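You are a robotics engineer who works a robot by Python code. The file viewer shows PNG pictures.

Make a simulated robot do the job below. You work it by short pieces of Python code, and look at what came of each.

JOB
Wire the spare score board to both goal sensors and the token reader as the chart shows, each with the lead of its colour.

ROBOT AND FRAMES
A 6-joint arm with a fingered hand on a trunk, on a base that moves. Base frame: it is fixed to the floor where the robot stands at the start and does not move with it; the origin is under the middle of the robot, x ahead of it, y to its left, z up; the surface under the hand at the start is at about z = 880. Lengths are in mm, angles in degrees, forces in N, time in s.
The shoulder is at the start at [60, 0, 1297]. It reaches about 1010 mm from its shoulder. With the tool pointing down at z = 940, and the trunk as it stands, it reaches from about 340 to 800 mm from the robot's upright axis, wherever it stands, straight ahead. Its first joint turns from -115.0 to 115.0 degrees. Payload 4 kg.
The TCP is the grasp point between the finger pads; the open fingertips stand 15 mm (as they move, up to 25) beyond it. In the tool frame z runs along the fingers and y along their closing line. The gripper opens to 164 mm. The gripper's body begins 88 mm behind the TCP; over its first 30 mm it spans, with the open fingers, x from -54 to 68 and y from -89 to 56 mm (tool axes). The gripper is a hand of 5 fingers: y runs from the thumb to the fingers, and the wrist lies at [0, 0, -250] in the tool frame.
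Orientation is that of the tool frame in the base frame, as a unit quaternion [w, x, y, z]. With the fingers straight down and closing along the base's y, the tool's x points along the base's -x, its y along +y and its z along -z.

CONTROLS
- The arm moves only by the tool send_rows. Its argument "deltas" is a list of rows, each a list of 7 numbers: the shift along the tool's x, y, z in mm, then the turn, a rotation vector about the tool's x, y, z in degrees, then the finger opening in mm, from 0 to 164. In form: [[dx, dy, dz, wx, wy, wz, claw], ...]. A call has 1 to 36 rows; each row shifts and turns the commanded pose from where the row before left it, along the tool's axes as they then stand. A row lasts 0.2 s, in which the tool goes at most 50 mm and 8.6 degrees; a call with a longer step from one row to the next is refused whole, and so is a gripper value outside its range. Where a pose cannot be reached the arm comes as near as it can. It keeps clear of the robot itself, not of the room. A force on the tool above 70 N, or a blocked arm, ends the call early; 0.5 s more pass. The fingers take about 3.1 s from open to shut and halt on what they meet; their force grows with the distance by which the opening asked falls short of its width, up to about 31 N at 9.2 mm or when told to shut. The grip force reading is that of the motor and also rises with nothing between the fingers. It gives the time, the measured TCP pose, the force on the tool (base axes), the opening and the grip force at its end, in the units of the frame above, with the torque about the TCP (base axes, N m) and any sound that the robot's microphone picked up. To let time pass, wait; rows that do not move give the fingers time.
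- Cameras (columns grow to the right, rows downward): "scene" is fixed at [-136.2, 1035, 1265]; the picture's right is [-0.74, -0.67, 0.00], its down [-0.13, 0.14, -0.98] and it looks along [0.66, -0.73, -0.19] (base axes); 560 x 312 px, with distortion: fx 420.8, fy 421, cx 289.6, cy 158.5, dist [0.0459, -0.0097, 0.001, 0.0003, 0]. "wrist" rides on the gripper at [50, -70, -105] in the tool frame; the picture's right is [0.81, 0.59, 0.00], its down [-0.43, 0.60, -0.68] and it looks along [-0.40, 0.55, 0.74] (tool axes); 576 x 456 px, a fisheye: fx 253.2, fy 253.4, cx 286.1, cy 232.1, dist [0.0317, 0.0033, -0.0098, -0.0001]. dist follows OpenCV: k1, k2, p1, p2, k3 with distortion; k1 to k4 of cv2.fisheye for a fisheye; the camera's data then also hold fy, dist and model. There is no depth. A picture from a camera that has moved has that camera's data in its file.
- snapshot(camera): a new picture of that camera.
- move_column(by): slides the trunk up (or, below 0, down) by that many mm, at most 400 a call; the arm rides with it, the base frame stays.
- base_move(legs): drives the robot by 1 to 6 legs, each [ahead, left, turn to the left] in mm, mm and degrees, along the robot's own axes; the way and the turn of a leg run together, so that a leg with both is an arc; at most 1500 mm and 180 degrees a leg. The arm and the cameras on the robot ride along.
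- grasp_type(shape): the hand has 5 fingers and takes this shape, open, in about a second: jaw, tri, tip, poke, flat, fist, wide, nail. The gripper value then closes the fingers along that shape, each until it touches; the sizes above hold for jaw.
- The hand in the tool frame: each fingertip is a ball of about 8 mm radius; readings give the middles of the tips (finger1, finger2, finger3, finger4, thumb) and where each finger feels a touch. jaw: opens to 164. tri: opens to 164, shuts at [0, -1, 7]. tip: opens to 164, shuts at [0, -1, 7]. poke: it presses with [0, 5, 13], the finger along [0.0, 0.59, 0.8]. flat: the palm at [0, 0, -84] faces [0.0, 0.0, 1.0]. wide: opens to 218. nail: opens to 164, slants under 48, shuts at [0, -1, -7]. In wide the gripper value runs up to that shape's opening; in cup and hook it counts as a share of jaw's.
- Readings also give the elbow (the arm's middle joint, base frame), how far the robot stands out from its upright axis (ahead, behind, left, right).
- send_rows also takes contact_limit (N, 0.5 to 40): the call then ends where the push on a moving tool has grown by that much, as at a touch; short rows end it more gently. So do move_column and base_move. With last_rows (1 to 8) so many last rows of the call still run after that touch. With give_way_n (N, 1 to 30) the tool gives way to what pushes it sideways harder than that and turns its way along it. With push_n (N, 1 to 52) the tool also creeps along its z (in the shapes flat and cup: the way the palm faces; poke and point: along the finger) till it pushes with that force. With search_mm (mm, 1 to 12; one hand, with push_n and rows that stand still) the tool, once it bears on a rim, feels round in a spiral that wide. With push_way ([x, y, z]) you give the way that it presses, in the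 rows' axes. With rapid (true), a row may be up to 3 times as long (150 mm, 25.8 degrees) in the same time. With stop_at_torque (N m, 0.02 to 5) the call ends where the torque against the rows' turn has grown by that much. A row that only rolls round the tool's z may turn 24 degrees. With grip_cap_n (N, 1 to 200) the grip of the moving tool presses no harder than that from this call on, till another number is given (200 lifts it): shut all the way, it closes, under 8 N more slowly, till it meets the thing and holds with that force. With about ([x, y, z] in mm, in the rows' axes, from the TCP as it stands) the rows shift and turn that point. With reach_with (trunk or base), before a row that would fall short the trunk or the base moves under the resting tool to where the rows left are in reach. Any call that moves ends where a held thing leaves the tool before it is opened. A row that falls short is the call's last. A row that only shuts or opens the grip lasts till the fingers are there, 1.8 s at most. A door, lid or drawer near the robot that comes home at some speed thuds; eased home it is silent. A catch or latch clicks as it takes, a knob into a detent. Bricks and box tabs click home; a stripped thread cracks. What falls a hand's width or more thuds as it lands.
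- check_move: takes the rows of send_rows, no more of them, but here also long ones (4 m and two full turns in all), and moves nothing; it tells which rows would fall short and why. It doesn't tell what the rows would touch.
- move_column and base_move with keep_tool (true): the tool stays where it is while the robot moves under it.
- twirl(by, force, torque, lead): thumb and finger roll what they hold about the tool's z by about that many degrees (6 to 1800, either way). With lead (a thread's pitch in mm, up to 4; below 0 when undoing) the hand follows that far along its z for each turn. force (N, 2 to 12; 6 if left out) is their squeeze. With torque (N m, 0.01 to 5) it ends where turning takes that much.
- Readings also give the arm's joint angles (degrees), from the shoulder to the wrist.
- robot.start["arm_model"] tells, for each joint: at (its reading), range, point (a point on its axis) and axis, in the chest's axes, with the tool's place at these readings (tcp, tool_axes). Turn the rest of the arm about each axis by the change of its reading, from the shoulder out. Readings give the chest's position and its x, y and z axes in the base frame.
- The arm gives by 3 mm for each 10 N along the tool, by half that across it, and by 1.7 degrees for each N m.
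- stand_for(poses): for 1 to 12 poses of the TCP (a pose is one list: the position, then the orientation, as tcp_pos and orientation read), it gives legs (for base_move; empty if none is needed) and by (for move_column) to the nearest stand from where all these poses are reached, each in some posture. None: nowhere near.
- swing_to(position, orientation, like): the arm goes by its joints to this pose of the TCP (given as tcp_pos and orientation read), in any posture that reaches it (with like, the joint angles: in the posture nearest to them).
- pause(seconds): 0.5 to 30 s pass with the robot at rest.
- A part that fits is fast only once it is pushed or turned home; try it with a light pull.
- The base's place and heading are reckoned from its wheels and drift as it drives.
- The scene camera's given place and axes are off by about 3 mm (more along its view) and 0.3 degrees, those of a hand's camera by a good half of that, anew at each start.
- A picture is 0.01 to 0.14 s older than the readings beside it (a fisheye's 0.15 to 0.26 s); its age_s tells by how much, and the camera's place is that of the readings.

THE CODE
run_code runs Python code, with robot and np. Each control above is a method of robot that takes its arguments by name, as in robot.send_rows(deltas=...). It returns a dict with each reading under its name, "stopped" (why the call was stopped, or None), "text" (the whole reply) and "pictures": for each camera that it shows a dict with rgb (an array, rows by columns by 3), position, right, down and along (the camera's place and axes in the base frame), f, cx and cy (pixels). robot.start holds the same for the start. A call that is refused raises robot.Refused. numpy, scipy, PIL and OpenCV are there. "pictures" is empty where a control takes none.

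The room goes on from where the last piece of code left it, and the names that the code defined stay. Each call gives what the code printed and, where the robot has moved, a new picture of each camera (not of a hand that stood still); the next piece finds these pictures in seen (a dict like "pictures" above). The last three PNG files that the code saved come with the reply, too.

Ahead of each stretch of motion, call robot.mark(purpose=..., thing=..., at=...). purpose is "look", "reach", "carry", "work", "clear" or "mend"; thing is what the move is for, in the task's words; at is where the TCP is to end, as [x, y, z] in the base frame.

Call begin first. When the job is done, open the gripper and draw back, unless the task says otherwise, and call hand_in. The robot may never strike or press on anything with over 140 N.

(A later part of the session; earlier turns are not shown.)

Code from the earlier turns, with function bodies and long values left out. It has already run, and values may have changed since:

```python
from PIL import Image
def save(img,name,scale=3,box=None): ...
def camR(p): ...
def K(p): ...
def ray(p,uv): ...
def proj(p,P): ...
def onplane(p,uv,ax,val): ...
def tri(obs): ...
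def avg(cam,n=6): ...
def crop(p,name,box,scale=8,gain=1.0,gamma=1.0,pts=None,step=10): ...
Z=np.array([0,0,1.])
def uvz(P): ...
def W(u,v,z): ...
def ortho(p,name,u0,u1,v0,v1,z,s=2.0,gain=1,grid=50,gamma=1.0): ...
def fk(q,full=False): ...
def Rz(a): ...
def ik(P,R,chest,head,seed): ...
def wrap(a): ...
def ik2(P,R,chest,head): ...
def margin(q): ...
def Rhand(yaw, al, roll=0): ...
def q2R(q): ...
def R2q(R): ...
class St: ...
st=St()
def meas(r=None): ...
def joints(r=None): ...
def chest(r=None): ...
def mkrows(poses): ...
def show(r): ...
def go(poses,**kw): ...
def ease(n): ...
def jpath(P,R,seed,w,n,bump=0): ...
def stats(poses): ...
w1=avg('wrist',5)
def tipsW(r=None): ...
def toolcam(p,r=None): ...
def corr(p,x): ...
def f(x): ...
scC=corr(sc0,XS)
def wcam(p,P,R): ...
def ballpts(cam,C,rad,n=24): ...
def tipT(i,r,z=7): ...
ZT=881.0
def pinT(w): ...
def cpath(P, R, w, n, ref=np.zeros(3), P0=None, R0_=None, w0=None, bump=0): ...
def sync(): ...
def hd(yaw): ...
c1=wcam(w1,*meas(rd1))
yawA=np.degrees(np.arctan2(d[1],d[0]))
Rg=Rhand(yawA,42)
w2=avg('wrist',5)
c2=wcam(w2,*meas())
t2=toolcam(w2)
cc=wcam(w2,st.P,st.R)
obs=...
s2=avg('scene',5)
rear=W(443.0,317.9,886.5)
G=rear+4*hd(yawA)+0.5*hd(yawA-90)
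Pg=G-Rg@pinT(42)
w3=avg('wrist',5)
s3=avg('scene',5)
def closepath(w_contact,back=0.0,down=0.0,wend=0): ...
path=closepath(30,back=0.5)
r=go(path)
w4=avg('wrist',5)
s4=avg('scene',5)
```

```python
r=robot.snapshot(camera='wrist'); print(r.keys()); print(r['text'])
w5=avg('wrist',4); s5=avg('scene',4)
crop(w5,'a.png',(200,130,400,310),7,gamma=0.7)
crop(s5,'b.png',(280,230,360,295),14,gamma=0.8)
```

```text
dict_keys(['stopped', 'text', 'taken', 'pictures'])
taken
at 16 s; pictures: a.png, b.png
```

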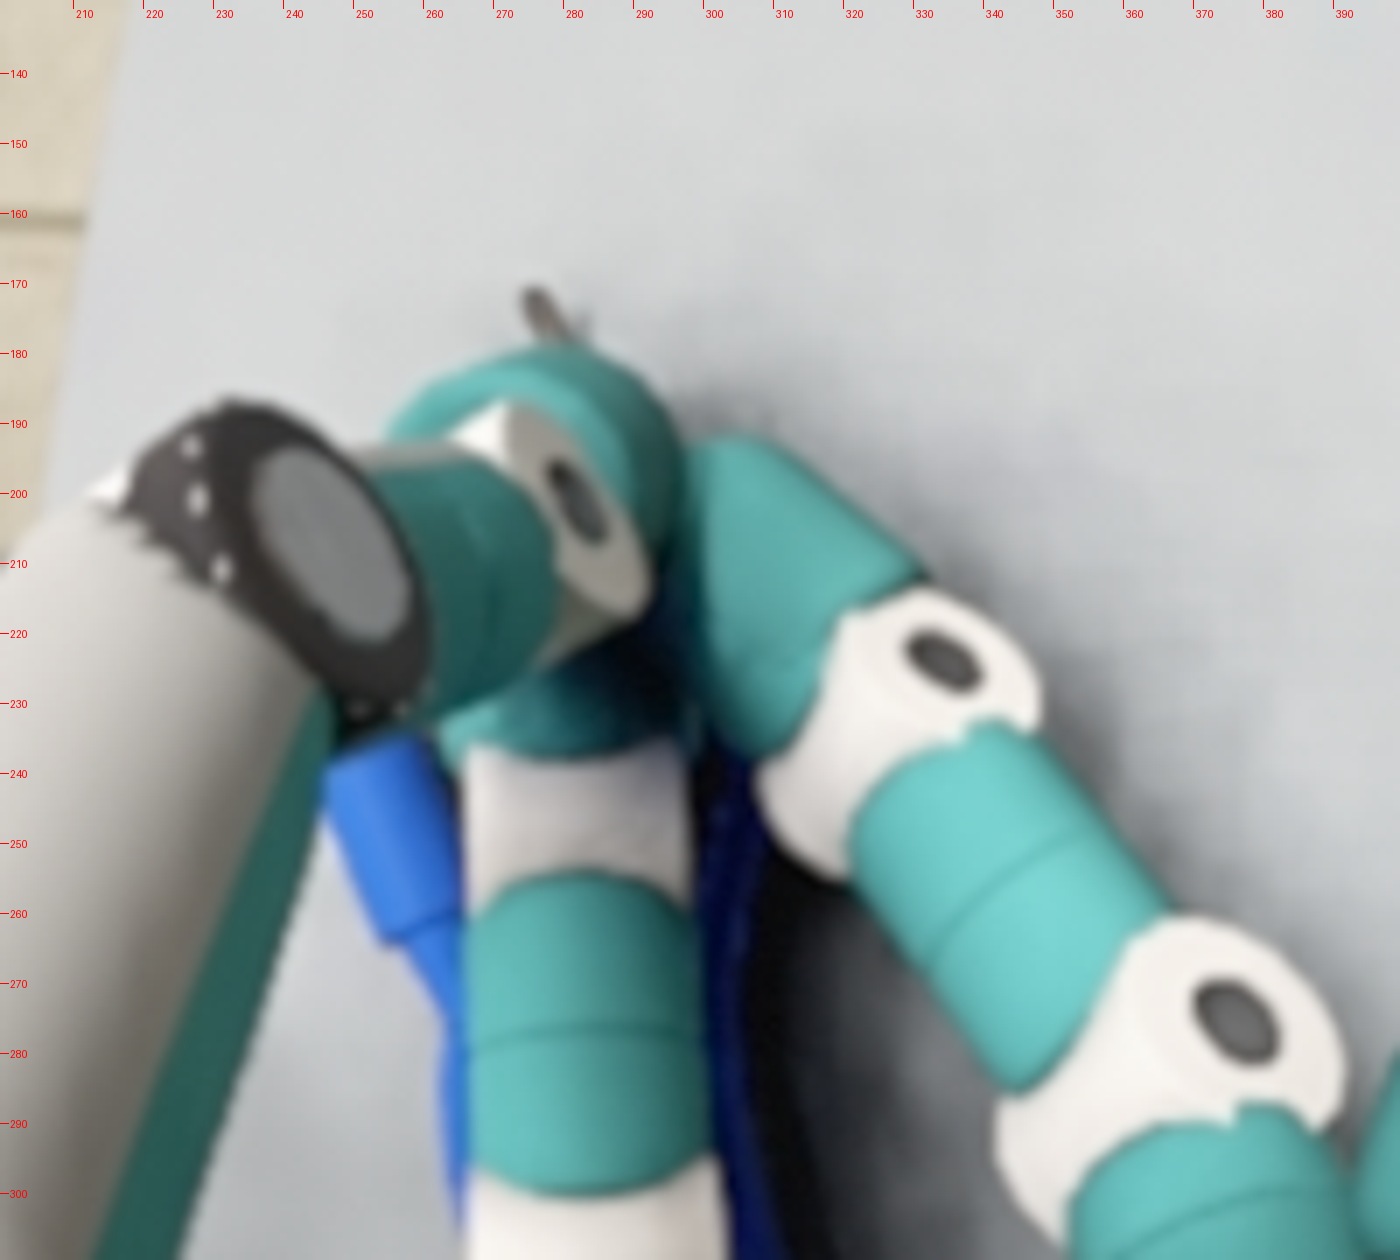

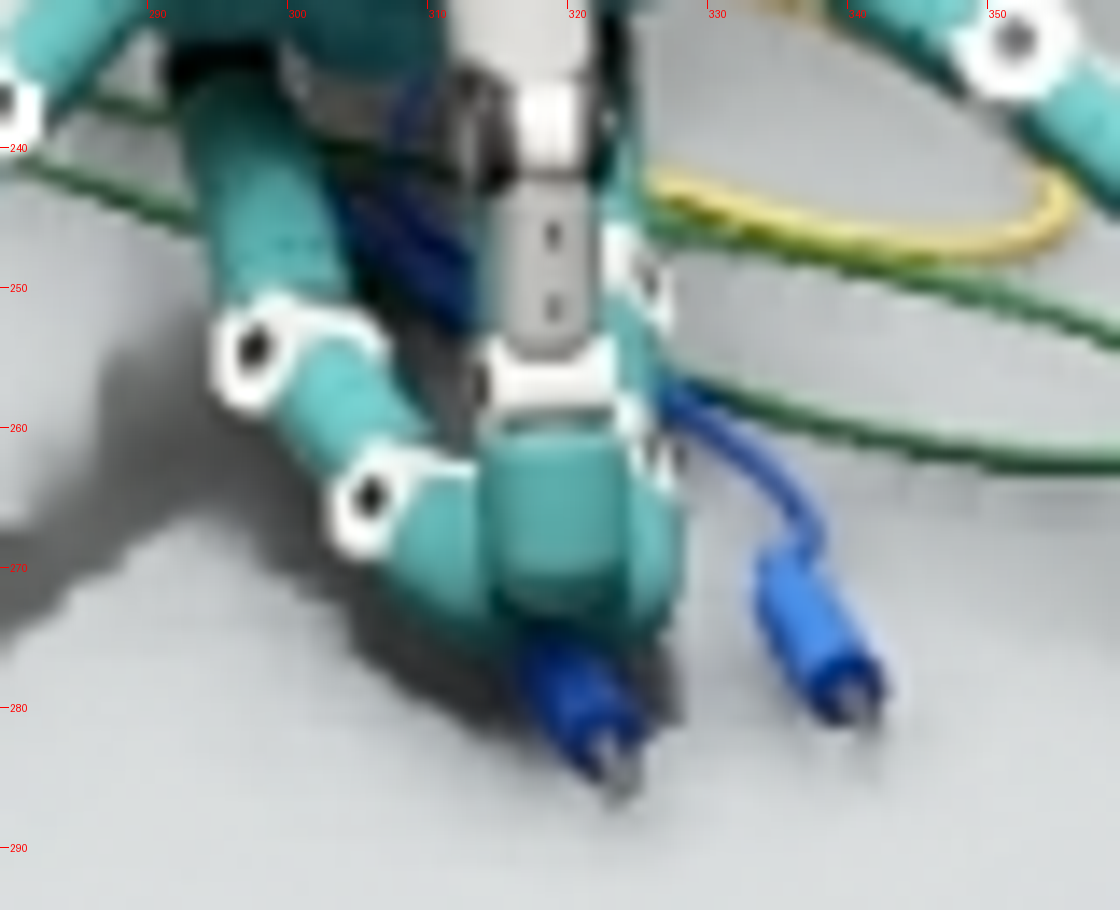

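```python
Gold=st.P+st.R@pinT(30); print(uvz(Gold))
G=Gold+8*hd(yawA)+Z*7
Pg=G-Rg@pinT(42)
path=[(st.P+Z*5,Rg,10),(st.P+(Pg-st.P)*0.8+Z*2,Rg,22),(Pg,Rg,32),(Pg,Rg,42)]
robot.mark(purpose='mend',thing='blue lead, first plug',at=Pg.tolist())
r=go(path); print(uvz(tipsW()).round(1))
w6=avg('wrist',4); s6=avg('scene',4); c6=wcam(w6,st.P,st.R)
crop(w6,'a.png',(240,150,400,300),8,gamma=0.8)
```

```text
[441.33242313 321.01756113 887.4       ]
t 17.6 stopped None | tcp uvz [431.5 334.6 917. ] err [ 1.1 -1.3  0.5] [-0.5  0.   0.2]
  F uvz [-1.5 -0.2  0.2] T [-0.01, 0.02, -0.01] w 41.1 ff 0.0 q [-38.4  59.7  96.6  59.   57.1  27.9] chest z 1296.9
  tips [[113.3, -35.8, -11.3], [16.1, 22.5, 6.3], [-16.6, 23.7, 6.0], [-113.0, -36.7, -11.0], [-0.1, -28.9, 7.3]]
   joints allow a turn about the tool's z of : [140.0, -200.0]
[[513.5 414.7 950.3]
 [450.5 335.7 896. ]
 [424.8 315.4 895.5]
 [330.9 281.  952.4]
 [416.8 354.6 933.5]]
at 18 s; pictures: scene, wrist, a.png
```

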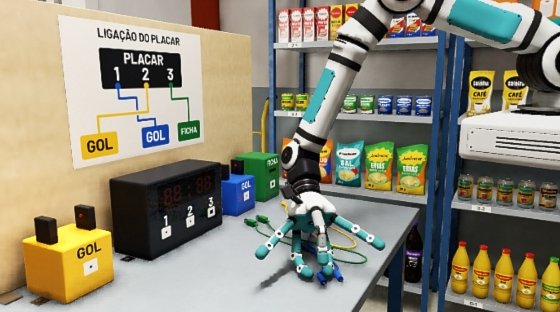

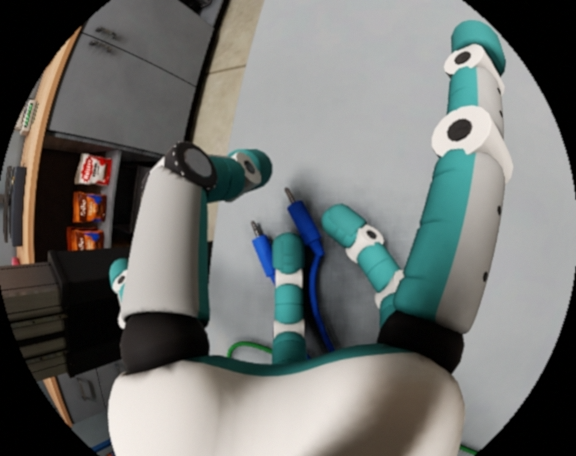

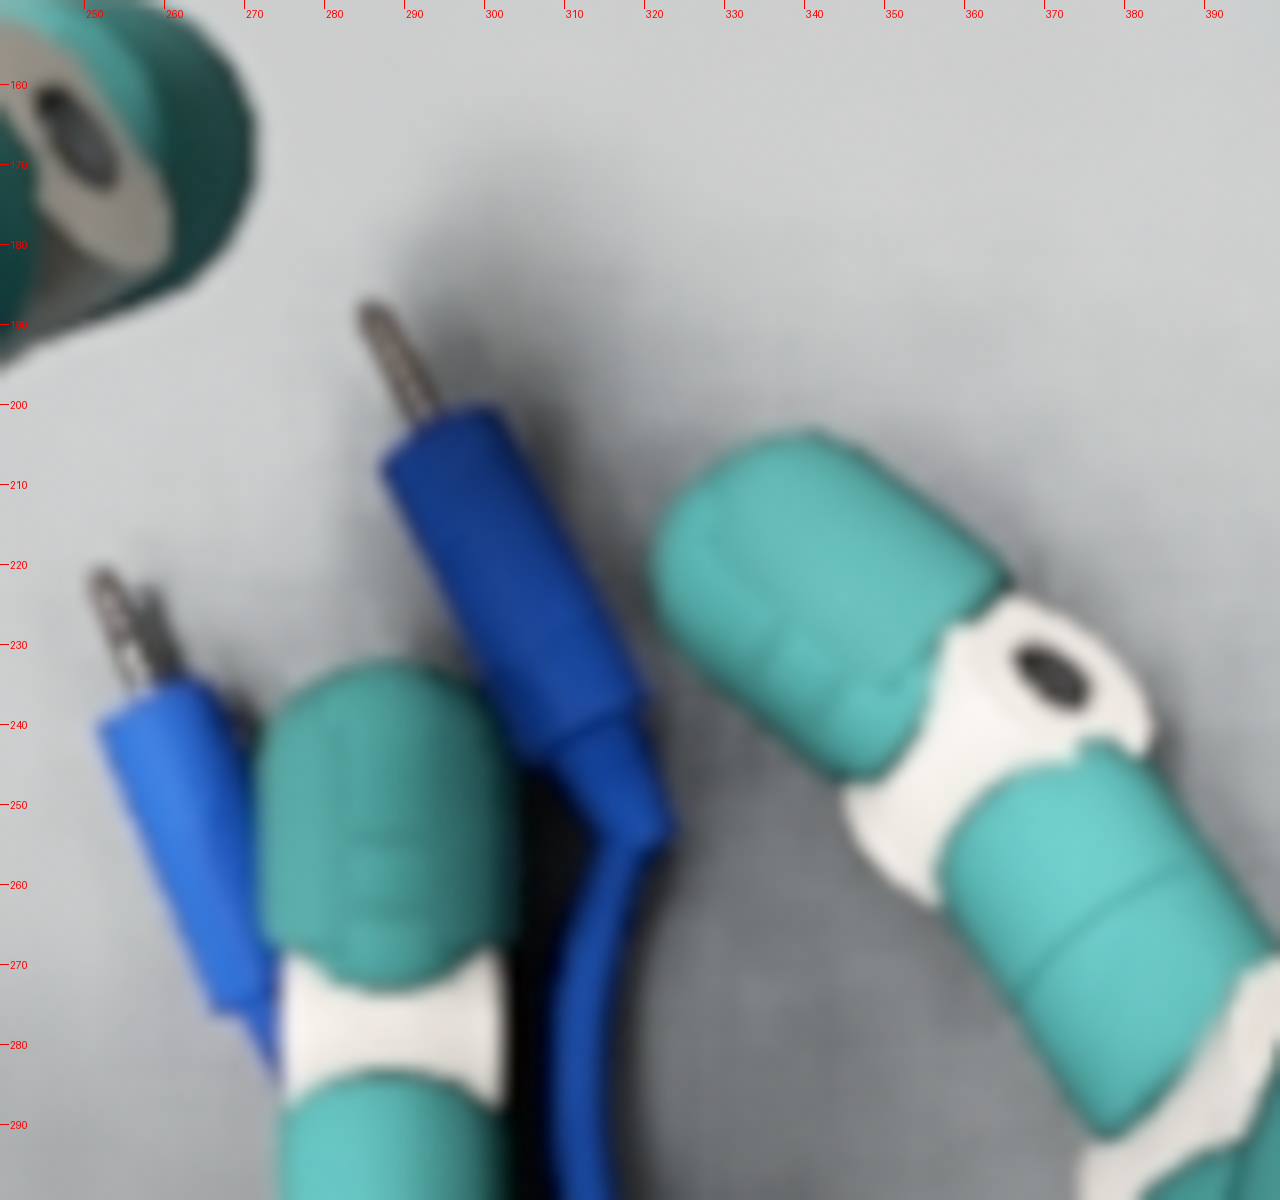

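```python
ZT=880.0
def plugpose(cam,tip_uv,rear_uv,z):
    tip,rear=onplane(cam,[tip_uv,rear_uv],2,z); d=uvz(tip-rear); yaw=np.degrees(np.arctan2(d[1],d[0]))
    print('tip',uvz(tip).round(1),'rear',uvz(rear).round(1),'yaw',round(yaw,1),'len',np.linalg.norm(d).round(1)); return tip,rear,yaw
tip,rear,yw=plugpose(c6,(285.5,188),(312.3,240.5),ZT+5.5)
Rg=Rhand(yw,42)
G=rear+5.5*hd(yw); G[2]=887.4
path=cpath(G-Rg@pinT(42),Rg,42,4,ref=pinT(42))
for wk in(38,34,30): path.append((G-Rg@pinT(wk),Rg,wk))
path+=[(path[-1][0],Rg,24),(path[-1][0],Rg,24),(path[-1][0],Rg,24)]
robot.mark(purpose='mend',thing='blue lead, first plug',at=path[-1][0].tolist())
r=go(path); print(uvz(tipsW()).round(1))
w7=avg('wrist',4); s7=avg('scene',4); c7=wcam(w7,st.P,st.R)
crop(w7,'a.png',(230,150,390,300),8,gamma=0.8)
crop(s7,'b.png',(280,230,360,295),14,gamma=0.8)
```

```text
tip [410.2 354.5 885.5] rear [435.5 323.3 885.5] yaw 129.0 len 40.1
t 20.0 stopped None | tcp uvz [428.5 335.4 907.4] err [1.  2.1 1.5] [-0.3 -0.1 -0.2]
  F uvz [-0.7 -1.5  0.7] T [-0.03, -0.01, 0.01] w 24.2 ff 0.1 q [-38.7  61.6  94.8  57.3  57.8  27.2] chest z 1296.9
  tips [[113.1, -37.3, -10.0], [13.0, 16.7, 7.3], [-13.3, 15.7, 6.7], [-111.0, -36.0, -8.5], [0.1, -20.1, 6.1]]
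   mean force : [-0.03, -0.08, 0.88]
   touch : [None, [5.8, 17.8, 8.2], [-7.7, 19.3, 10.2], None, None]
   joints allow a turn about the tool's z of : [140.0, -200.0]
[[505.6 420.1 941.4]
 [442.2 339.  890.1]
 [421.6 322.6 891.3]
 [330.9 279.8 940.1]
 [417.3 349.5 918.2]]
at 20 s; pictures: scene, wrist, a.png, b.png
```

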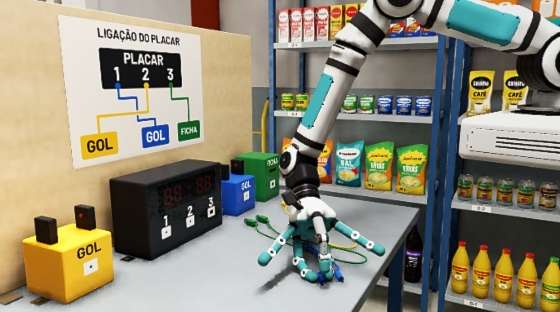

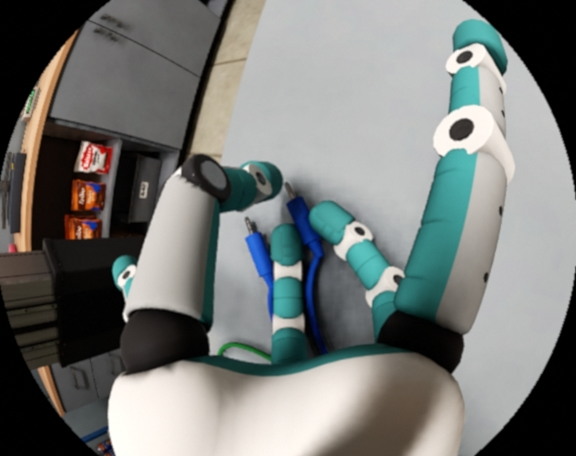

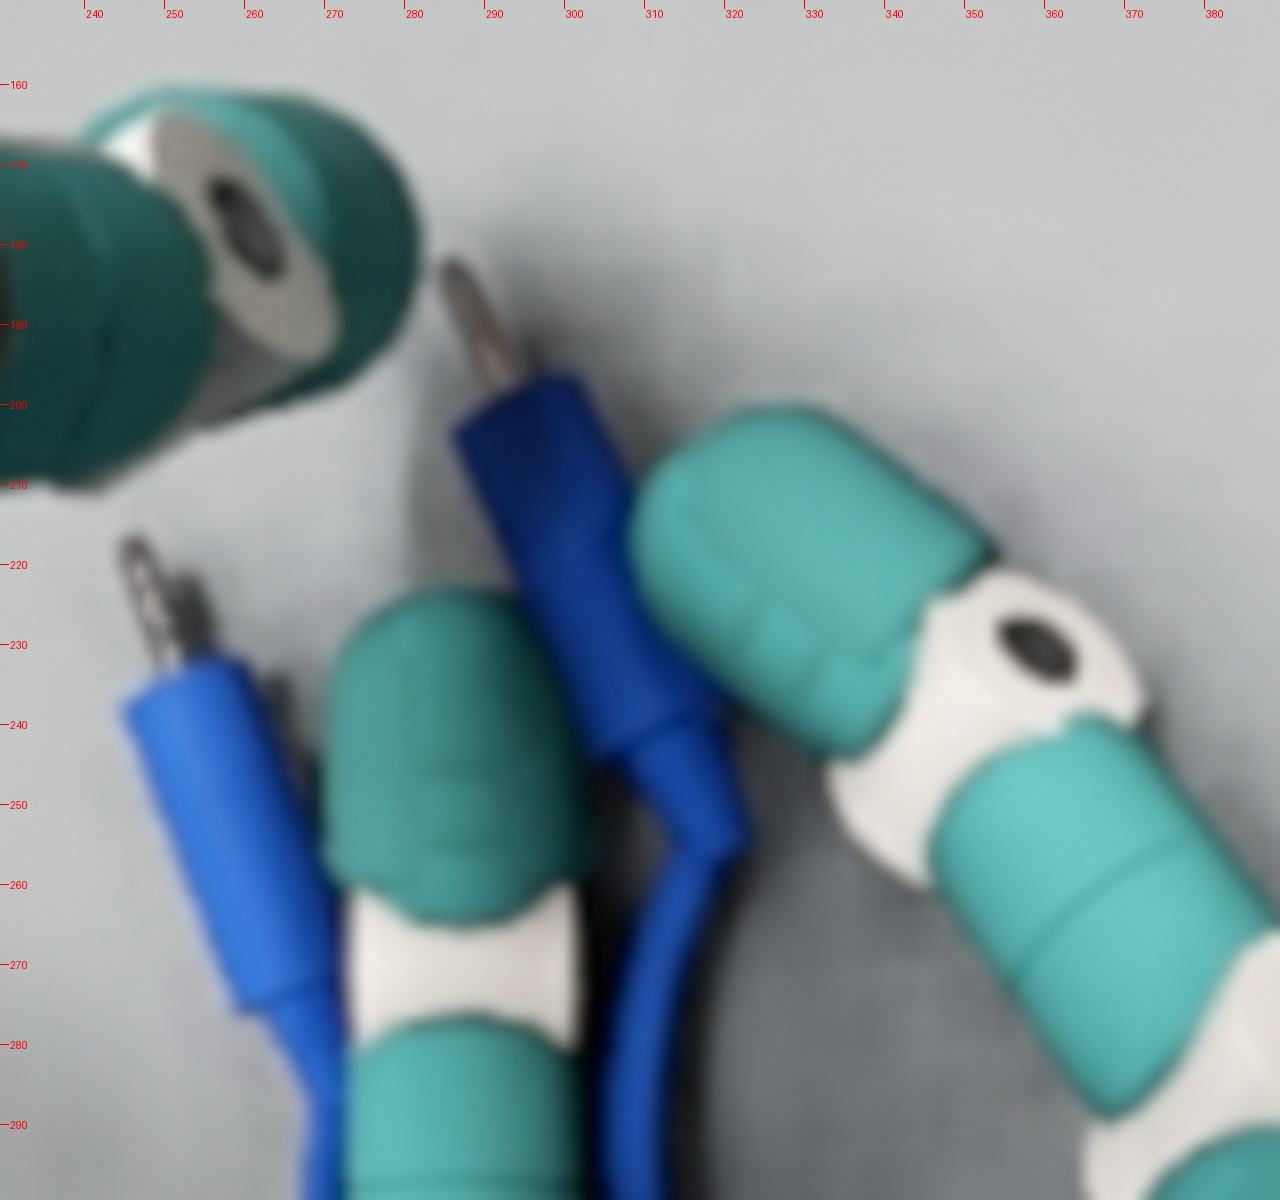

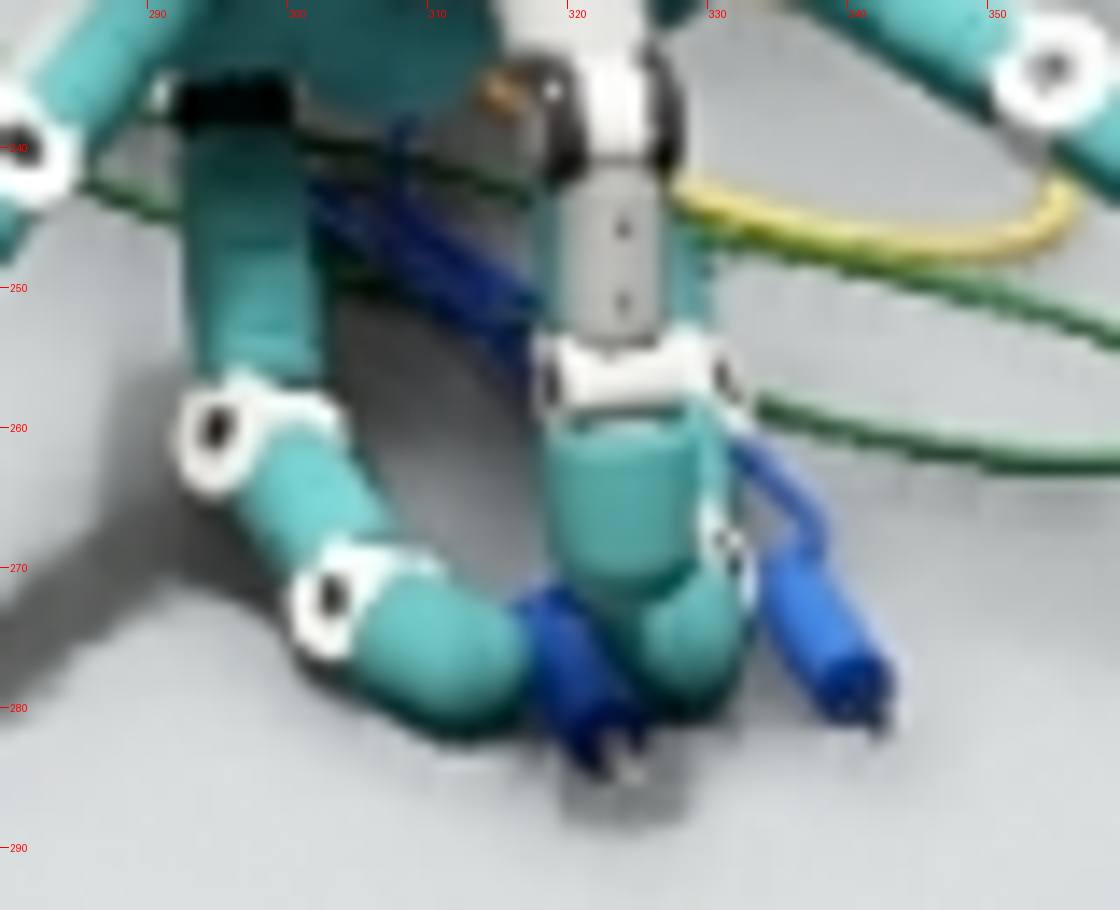

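```python
P=st.P.copy(); yT=Rg[:,1]
path=[(P+yT*2.4,Rg,24),(P+yT*5.2,Rg,18),(P+yT*5.2,Rg,18),(P+yT*5.2,Rg,18),(P+yT*5.2,Rg,18)]
robot.mark(purpose='mend',thing='blue lead, first plug',at=path[-1][0].tolist())
r=go(path); print(uvz(tipsW()).round(1))
w8=avg('wrist',4); s8=avg('scene',4); c8=wcam(w8,st.P,st.R)
crop(w8,'a.png',(230,150,390,300),8,gamma=0.8)
crop(s8,'b.png',(280,230,360,295),14,gamma=0.8)
```

```text
t 21.8 stopped stopped in row 5: the held thing left the tool; the commanded pose is now the measured one | tcp uvz [429.5 333.4 904. ] err [-0.1  2.9  2. ] [-0.3 -0.1 -0.2]
  F uvz [-1.2  1.4  3.5] T [0.01, 0.0, 0.02] w 18.1 ff 0.2 q [-38.4  62.   94.3  57.1  57.9  27.1] chest z 1297.0
  tips [[111.9, -36.3, -10.7], [12.4, 12.7, 7.2], [-12.0, 14.1, 6.6], [-112.3, -35.4, -9.5], [-0.1, -17.4, 6.8]]
   mean force : [0.24, -0.27, -0.29]
   touch : [None, [7.1, 16.1, 10.0], [-8.7, 17.0, 10.0], None, None]
   joints allow a turn about the tool's z of : [140.0, -200.0]
   stopped in row 5 : the held thing left the tool; the commanded pose is now the measured one
[[506.4 416.5 937.7]
 [441.1 338.7 889.7]
 [423.  322.3 889.2]
 [331.6 276.1 937. ]
 [418.9 346.4 912.3]]
at 22 s; pictures: scene, wrist, a.png, b.png
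```

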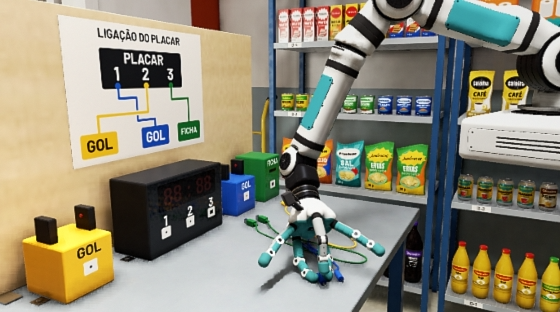

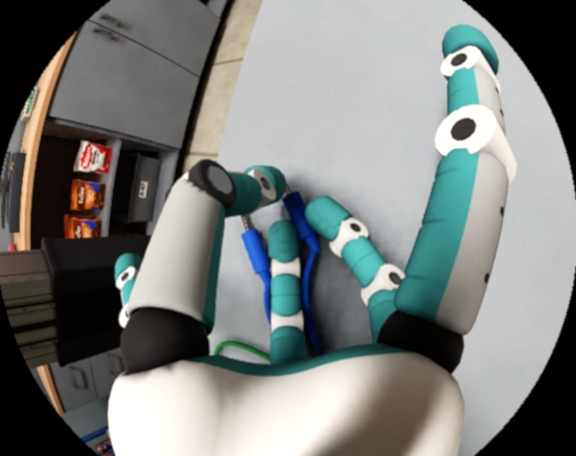

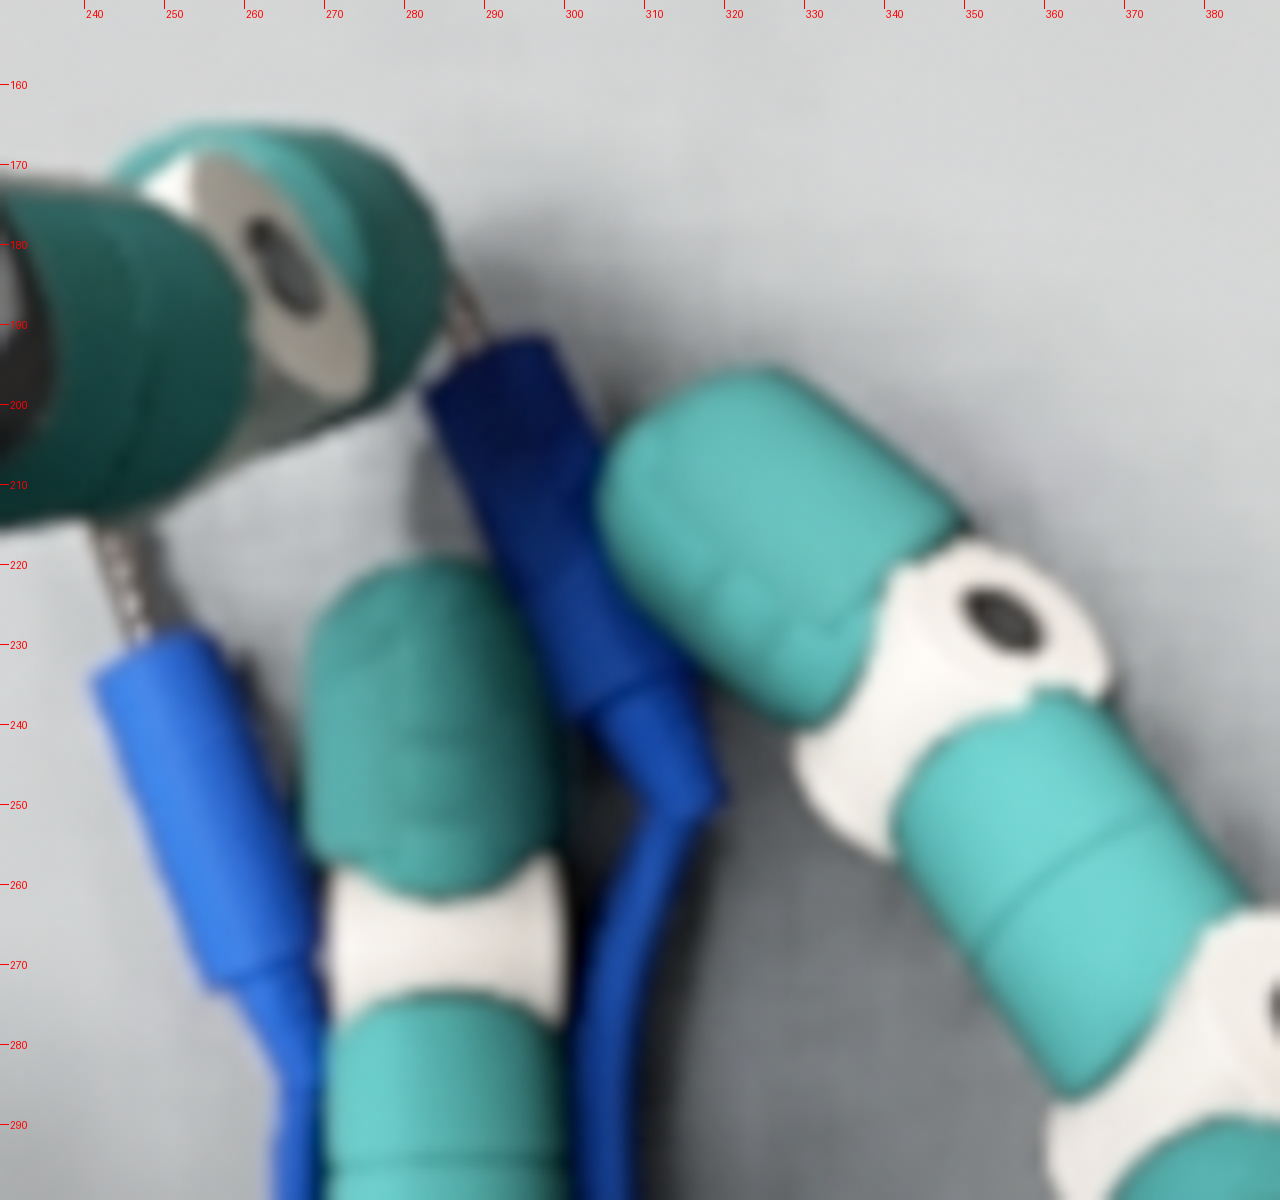

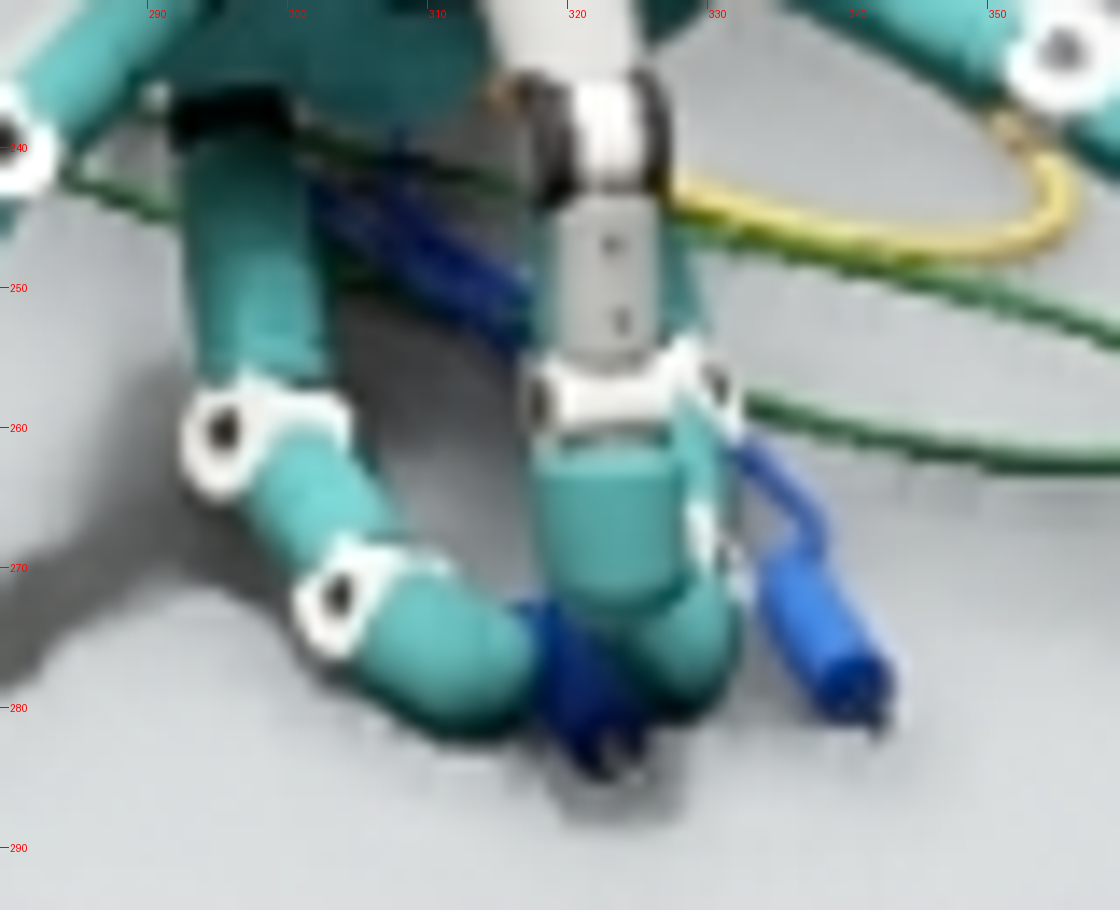

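```python
P=st.P.copy(); Rc=st.R.copy()
path=[(P+Z*z,Rc,18) for z in(2,6,11,15,15,15,15)]
robot.mark(purpose='carry',thing='blue lead, first plug',at=path[-1][0].tolist())
r=go(path); print(uvz(tipsW()).round(1))
w9=avg('wrist',4); s9=avg('scene',4); c9=wcam(w9,st.P,st.R)
crop(w9,'a.png',(230,150,390,300),8,gamma=0.8)
crop(s9,'b.png',(280,230,360,295),14,gamma=0.8)
```

```text
t 23.7 stopped None | tcp uvz [429.7 333.5 918.1] err [ 0.2  0.  -0.9] [0. 0. 0.]
  F uvz [-0.1  0.4 -0.7] T [0.03, -0.01, 0.0] w 17.7 ff 0.1 q [-38.5  60.1  95.5  56.8  58.2  27.8] chest z 1296.9
  tips [[112.3, -36.9, -11.0], [10.8, 13.5, 7.3], [-10.5, 14.1, 6.2], [-112.9, -36.8, -10.8], [-0.1, -17.4, 6.8]]
   mean force : [0.24, 0.07, -0.33]
   touch : [None, [5.9, 14.6, 7.3], [-5.1, 15.4, 8.1], None, None]
   joints allow a turn about the tool's z of : [140.0, -200.0]
[[506.8 417.  952.4]
 [440.4 337.3 903.2]
 [424.6 323.  903.5]
 [331.3 275.8 953. ]
 [419.2 346.5 926.4]]
at 24 s; pictures: scene, wrist, a.png, b.png
```

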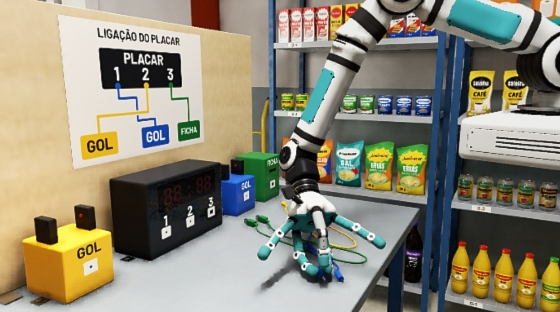

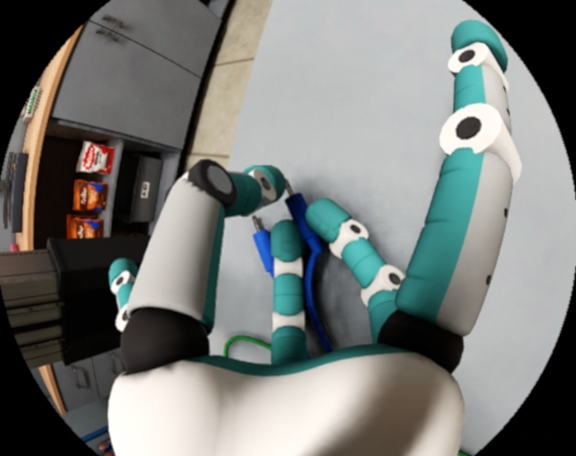

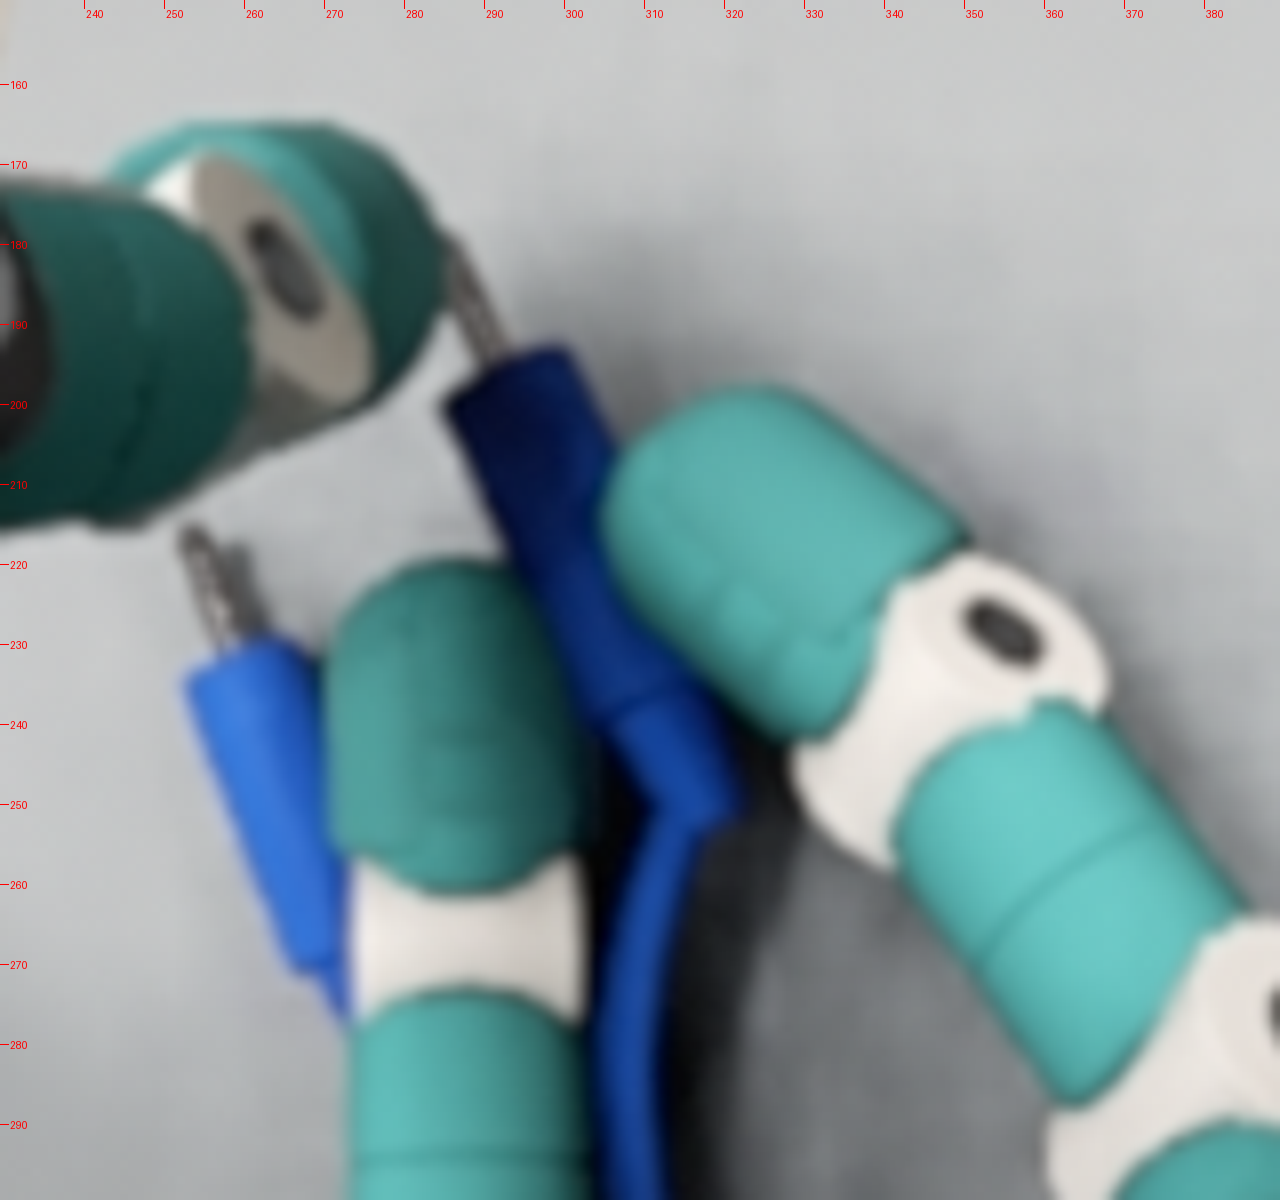

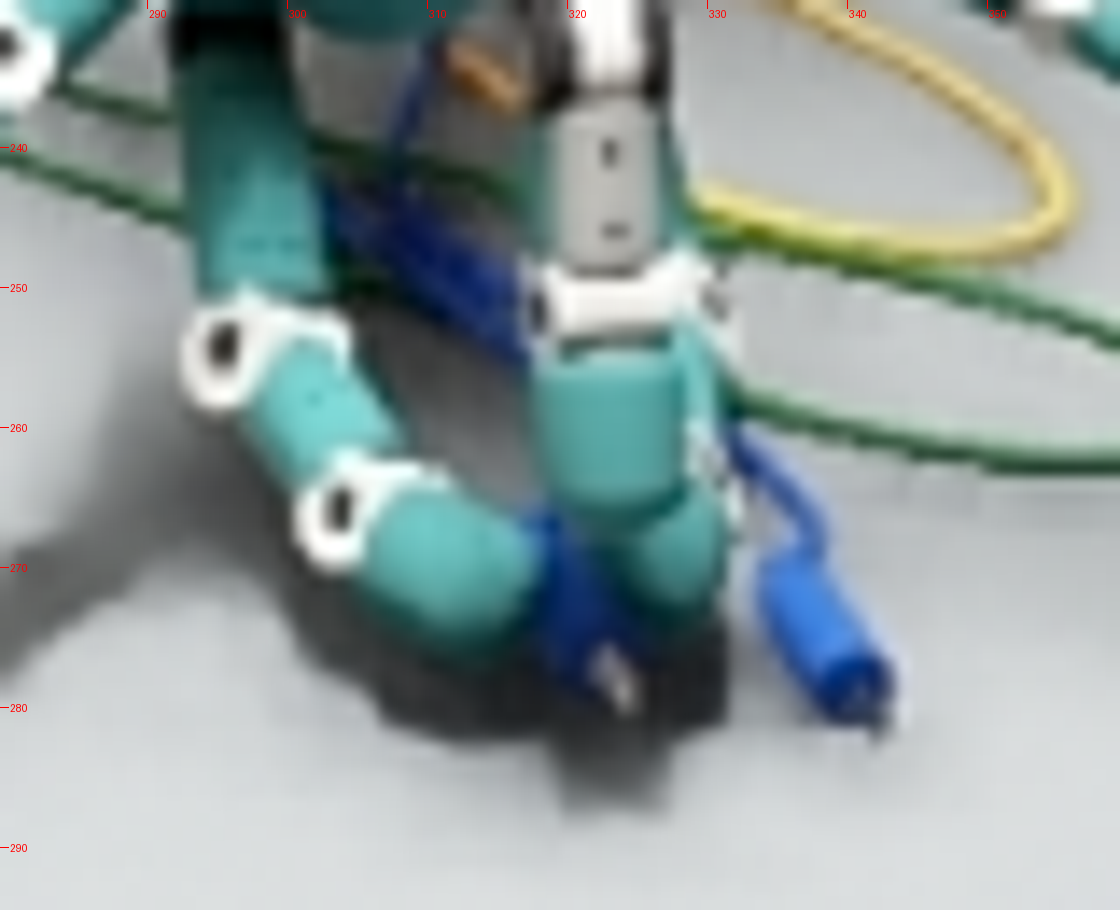

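```python
r=robot.pause(seconds=2); st.r=r; show(r)
w10=avg('wrist',4); s10=avg('scene',4)
def side(ps,name,box,scale,gamma=0.8):
    ims=[]
    for p in ps:
        crop(p,'tmp.png',box,scale,gamma=gamma); ims.append(np.array(Image.open('tmp.png')))
    import os; os.remove('tmp.png')
    Image.fromarray(np.hstack(ims)).save(name)
side([w8,w9,w10],'a.png',(265,170,335,270),8,0.7)
side([s8,s9,s10],'b.png',(300,250,340,292),14,0.6)
```

```text
t 25.7 stopped None | tcp uvz [429.7 333.5 918.1] err [ 0.2  0.  -0.9] [0. 0. 0.]
  F uvz [ 0.2  0.3 -0.3] T [-0.03, -0.01, 0.02] w 17.7 ff 0.0 q [-38.5  60.1  95.5  56.8  58.2  27.8] chest z 1296.9
  tips [[112.3, -36.9, -11.0], [10.4, 15.3, 7.0], [-11.4, 14.9, 7.0], [-112.9, -36.8, -10.8], [-0.1, -17.4, 6.8]]
   mean force : [-0.09, -0.06, 0.12]
   touch : [None, [4.9, 15.9, 7.9], [-4.8, 15.9, 8.4], None, None]
at 26 s; pictures: scene, wrist, a.png, b.png
```

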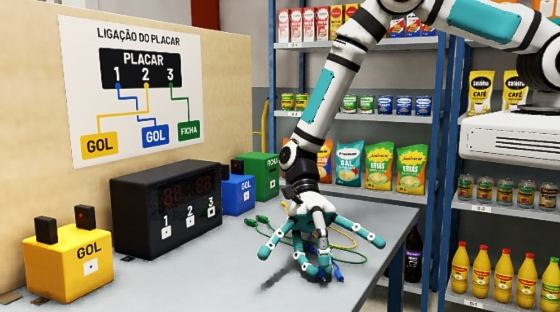

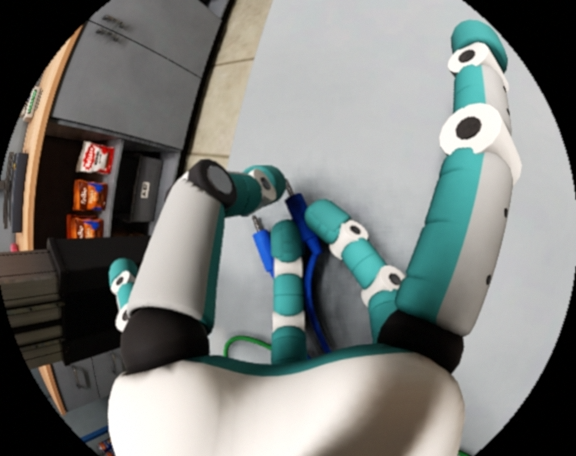

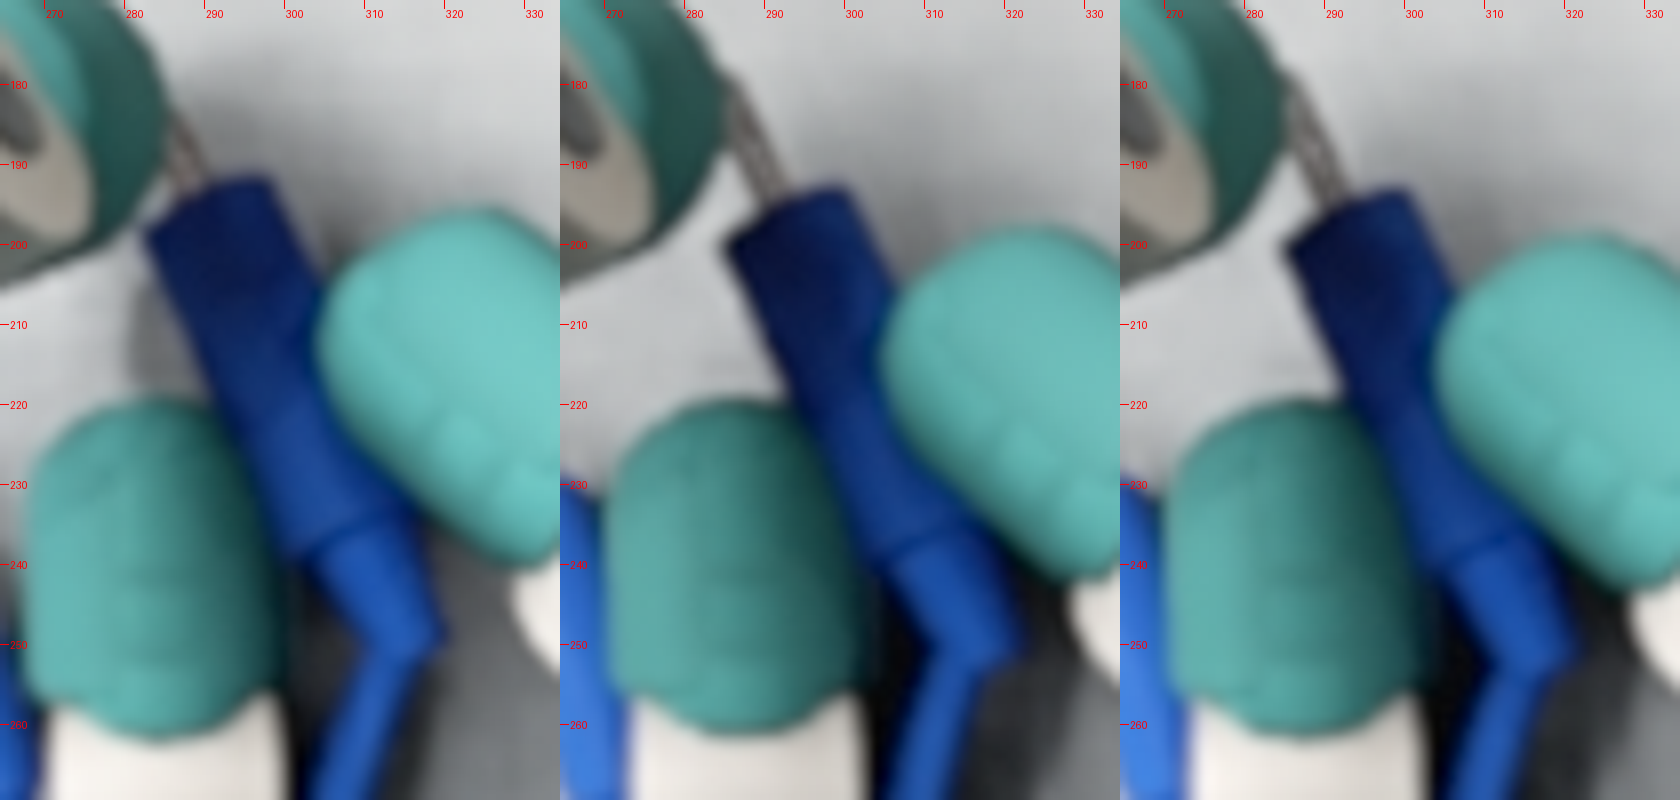

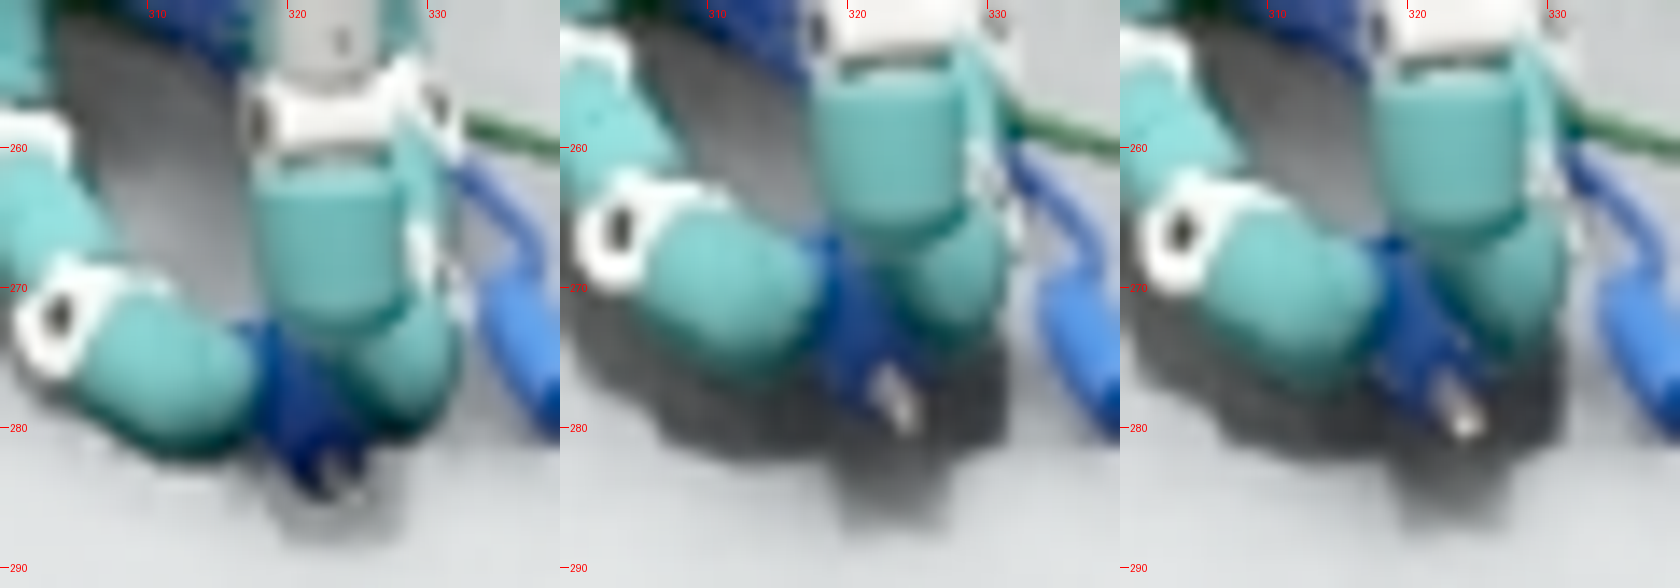

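```python
P=st.P.copy(); Rc=st.R.copy()
path=[(P+Z*z,Rc,14) for z in(1,4,8,11,12,12,12)]
robot.mark(purpose='carry',thing='blue lead, first plug',at=path[-1][0].tolist())
r=go(path)
w11=avg('wrist',4); s11=avg('scene',4); c11=wcam(w11,st.P,st.R)
side([w10,w11],'a.png',(255,160,335,270),9,0.7)
side([s10,s11],'b.png',(300,240,345,292),14,0.6)
```

```text
t 27.6 stopped None | tcp uvz [430.4 332.  928.7] err [ 1.  -1.4 -2.3] [0. 0. 0.]
  F uvz [-0.3  1.   0.1] T [0.01, -0.03, 0.02] w 14.6 ff 0.1 q [-38.4  58.4  96.4  56.3  58.7  28.6] chest z 1296.9
  tips [[112.9, -36.9, -10.6], [10.1, 13.3, 8.3], [-12.3, 14.3, 6.4], [-111.8, -37.2, -10.3], [-0.2, -15.0, 6.8]]
   mean force : [0.11, 0.03, -0.24]
   touch : [None, [6.4, 16.0, 8.6], [-5.6, 15.9, 9.0], None, None]
   joints allow a turn about the tool's z of : [140.0, -200.0]
at 28 s; pictures: scene, wrist, a.png, b.png
```

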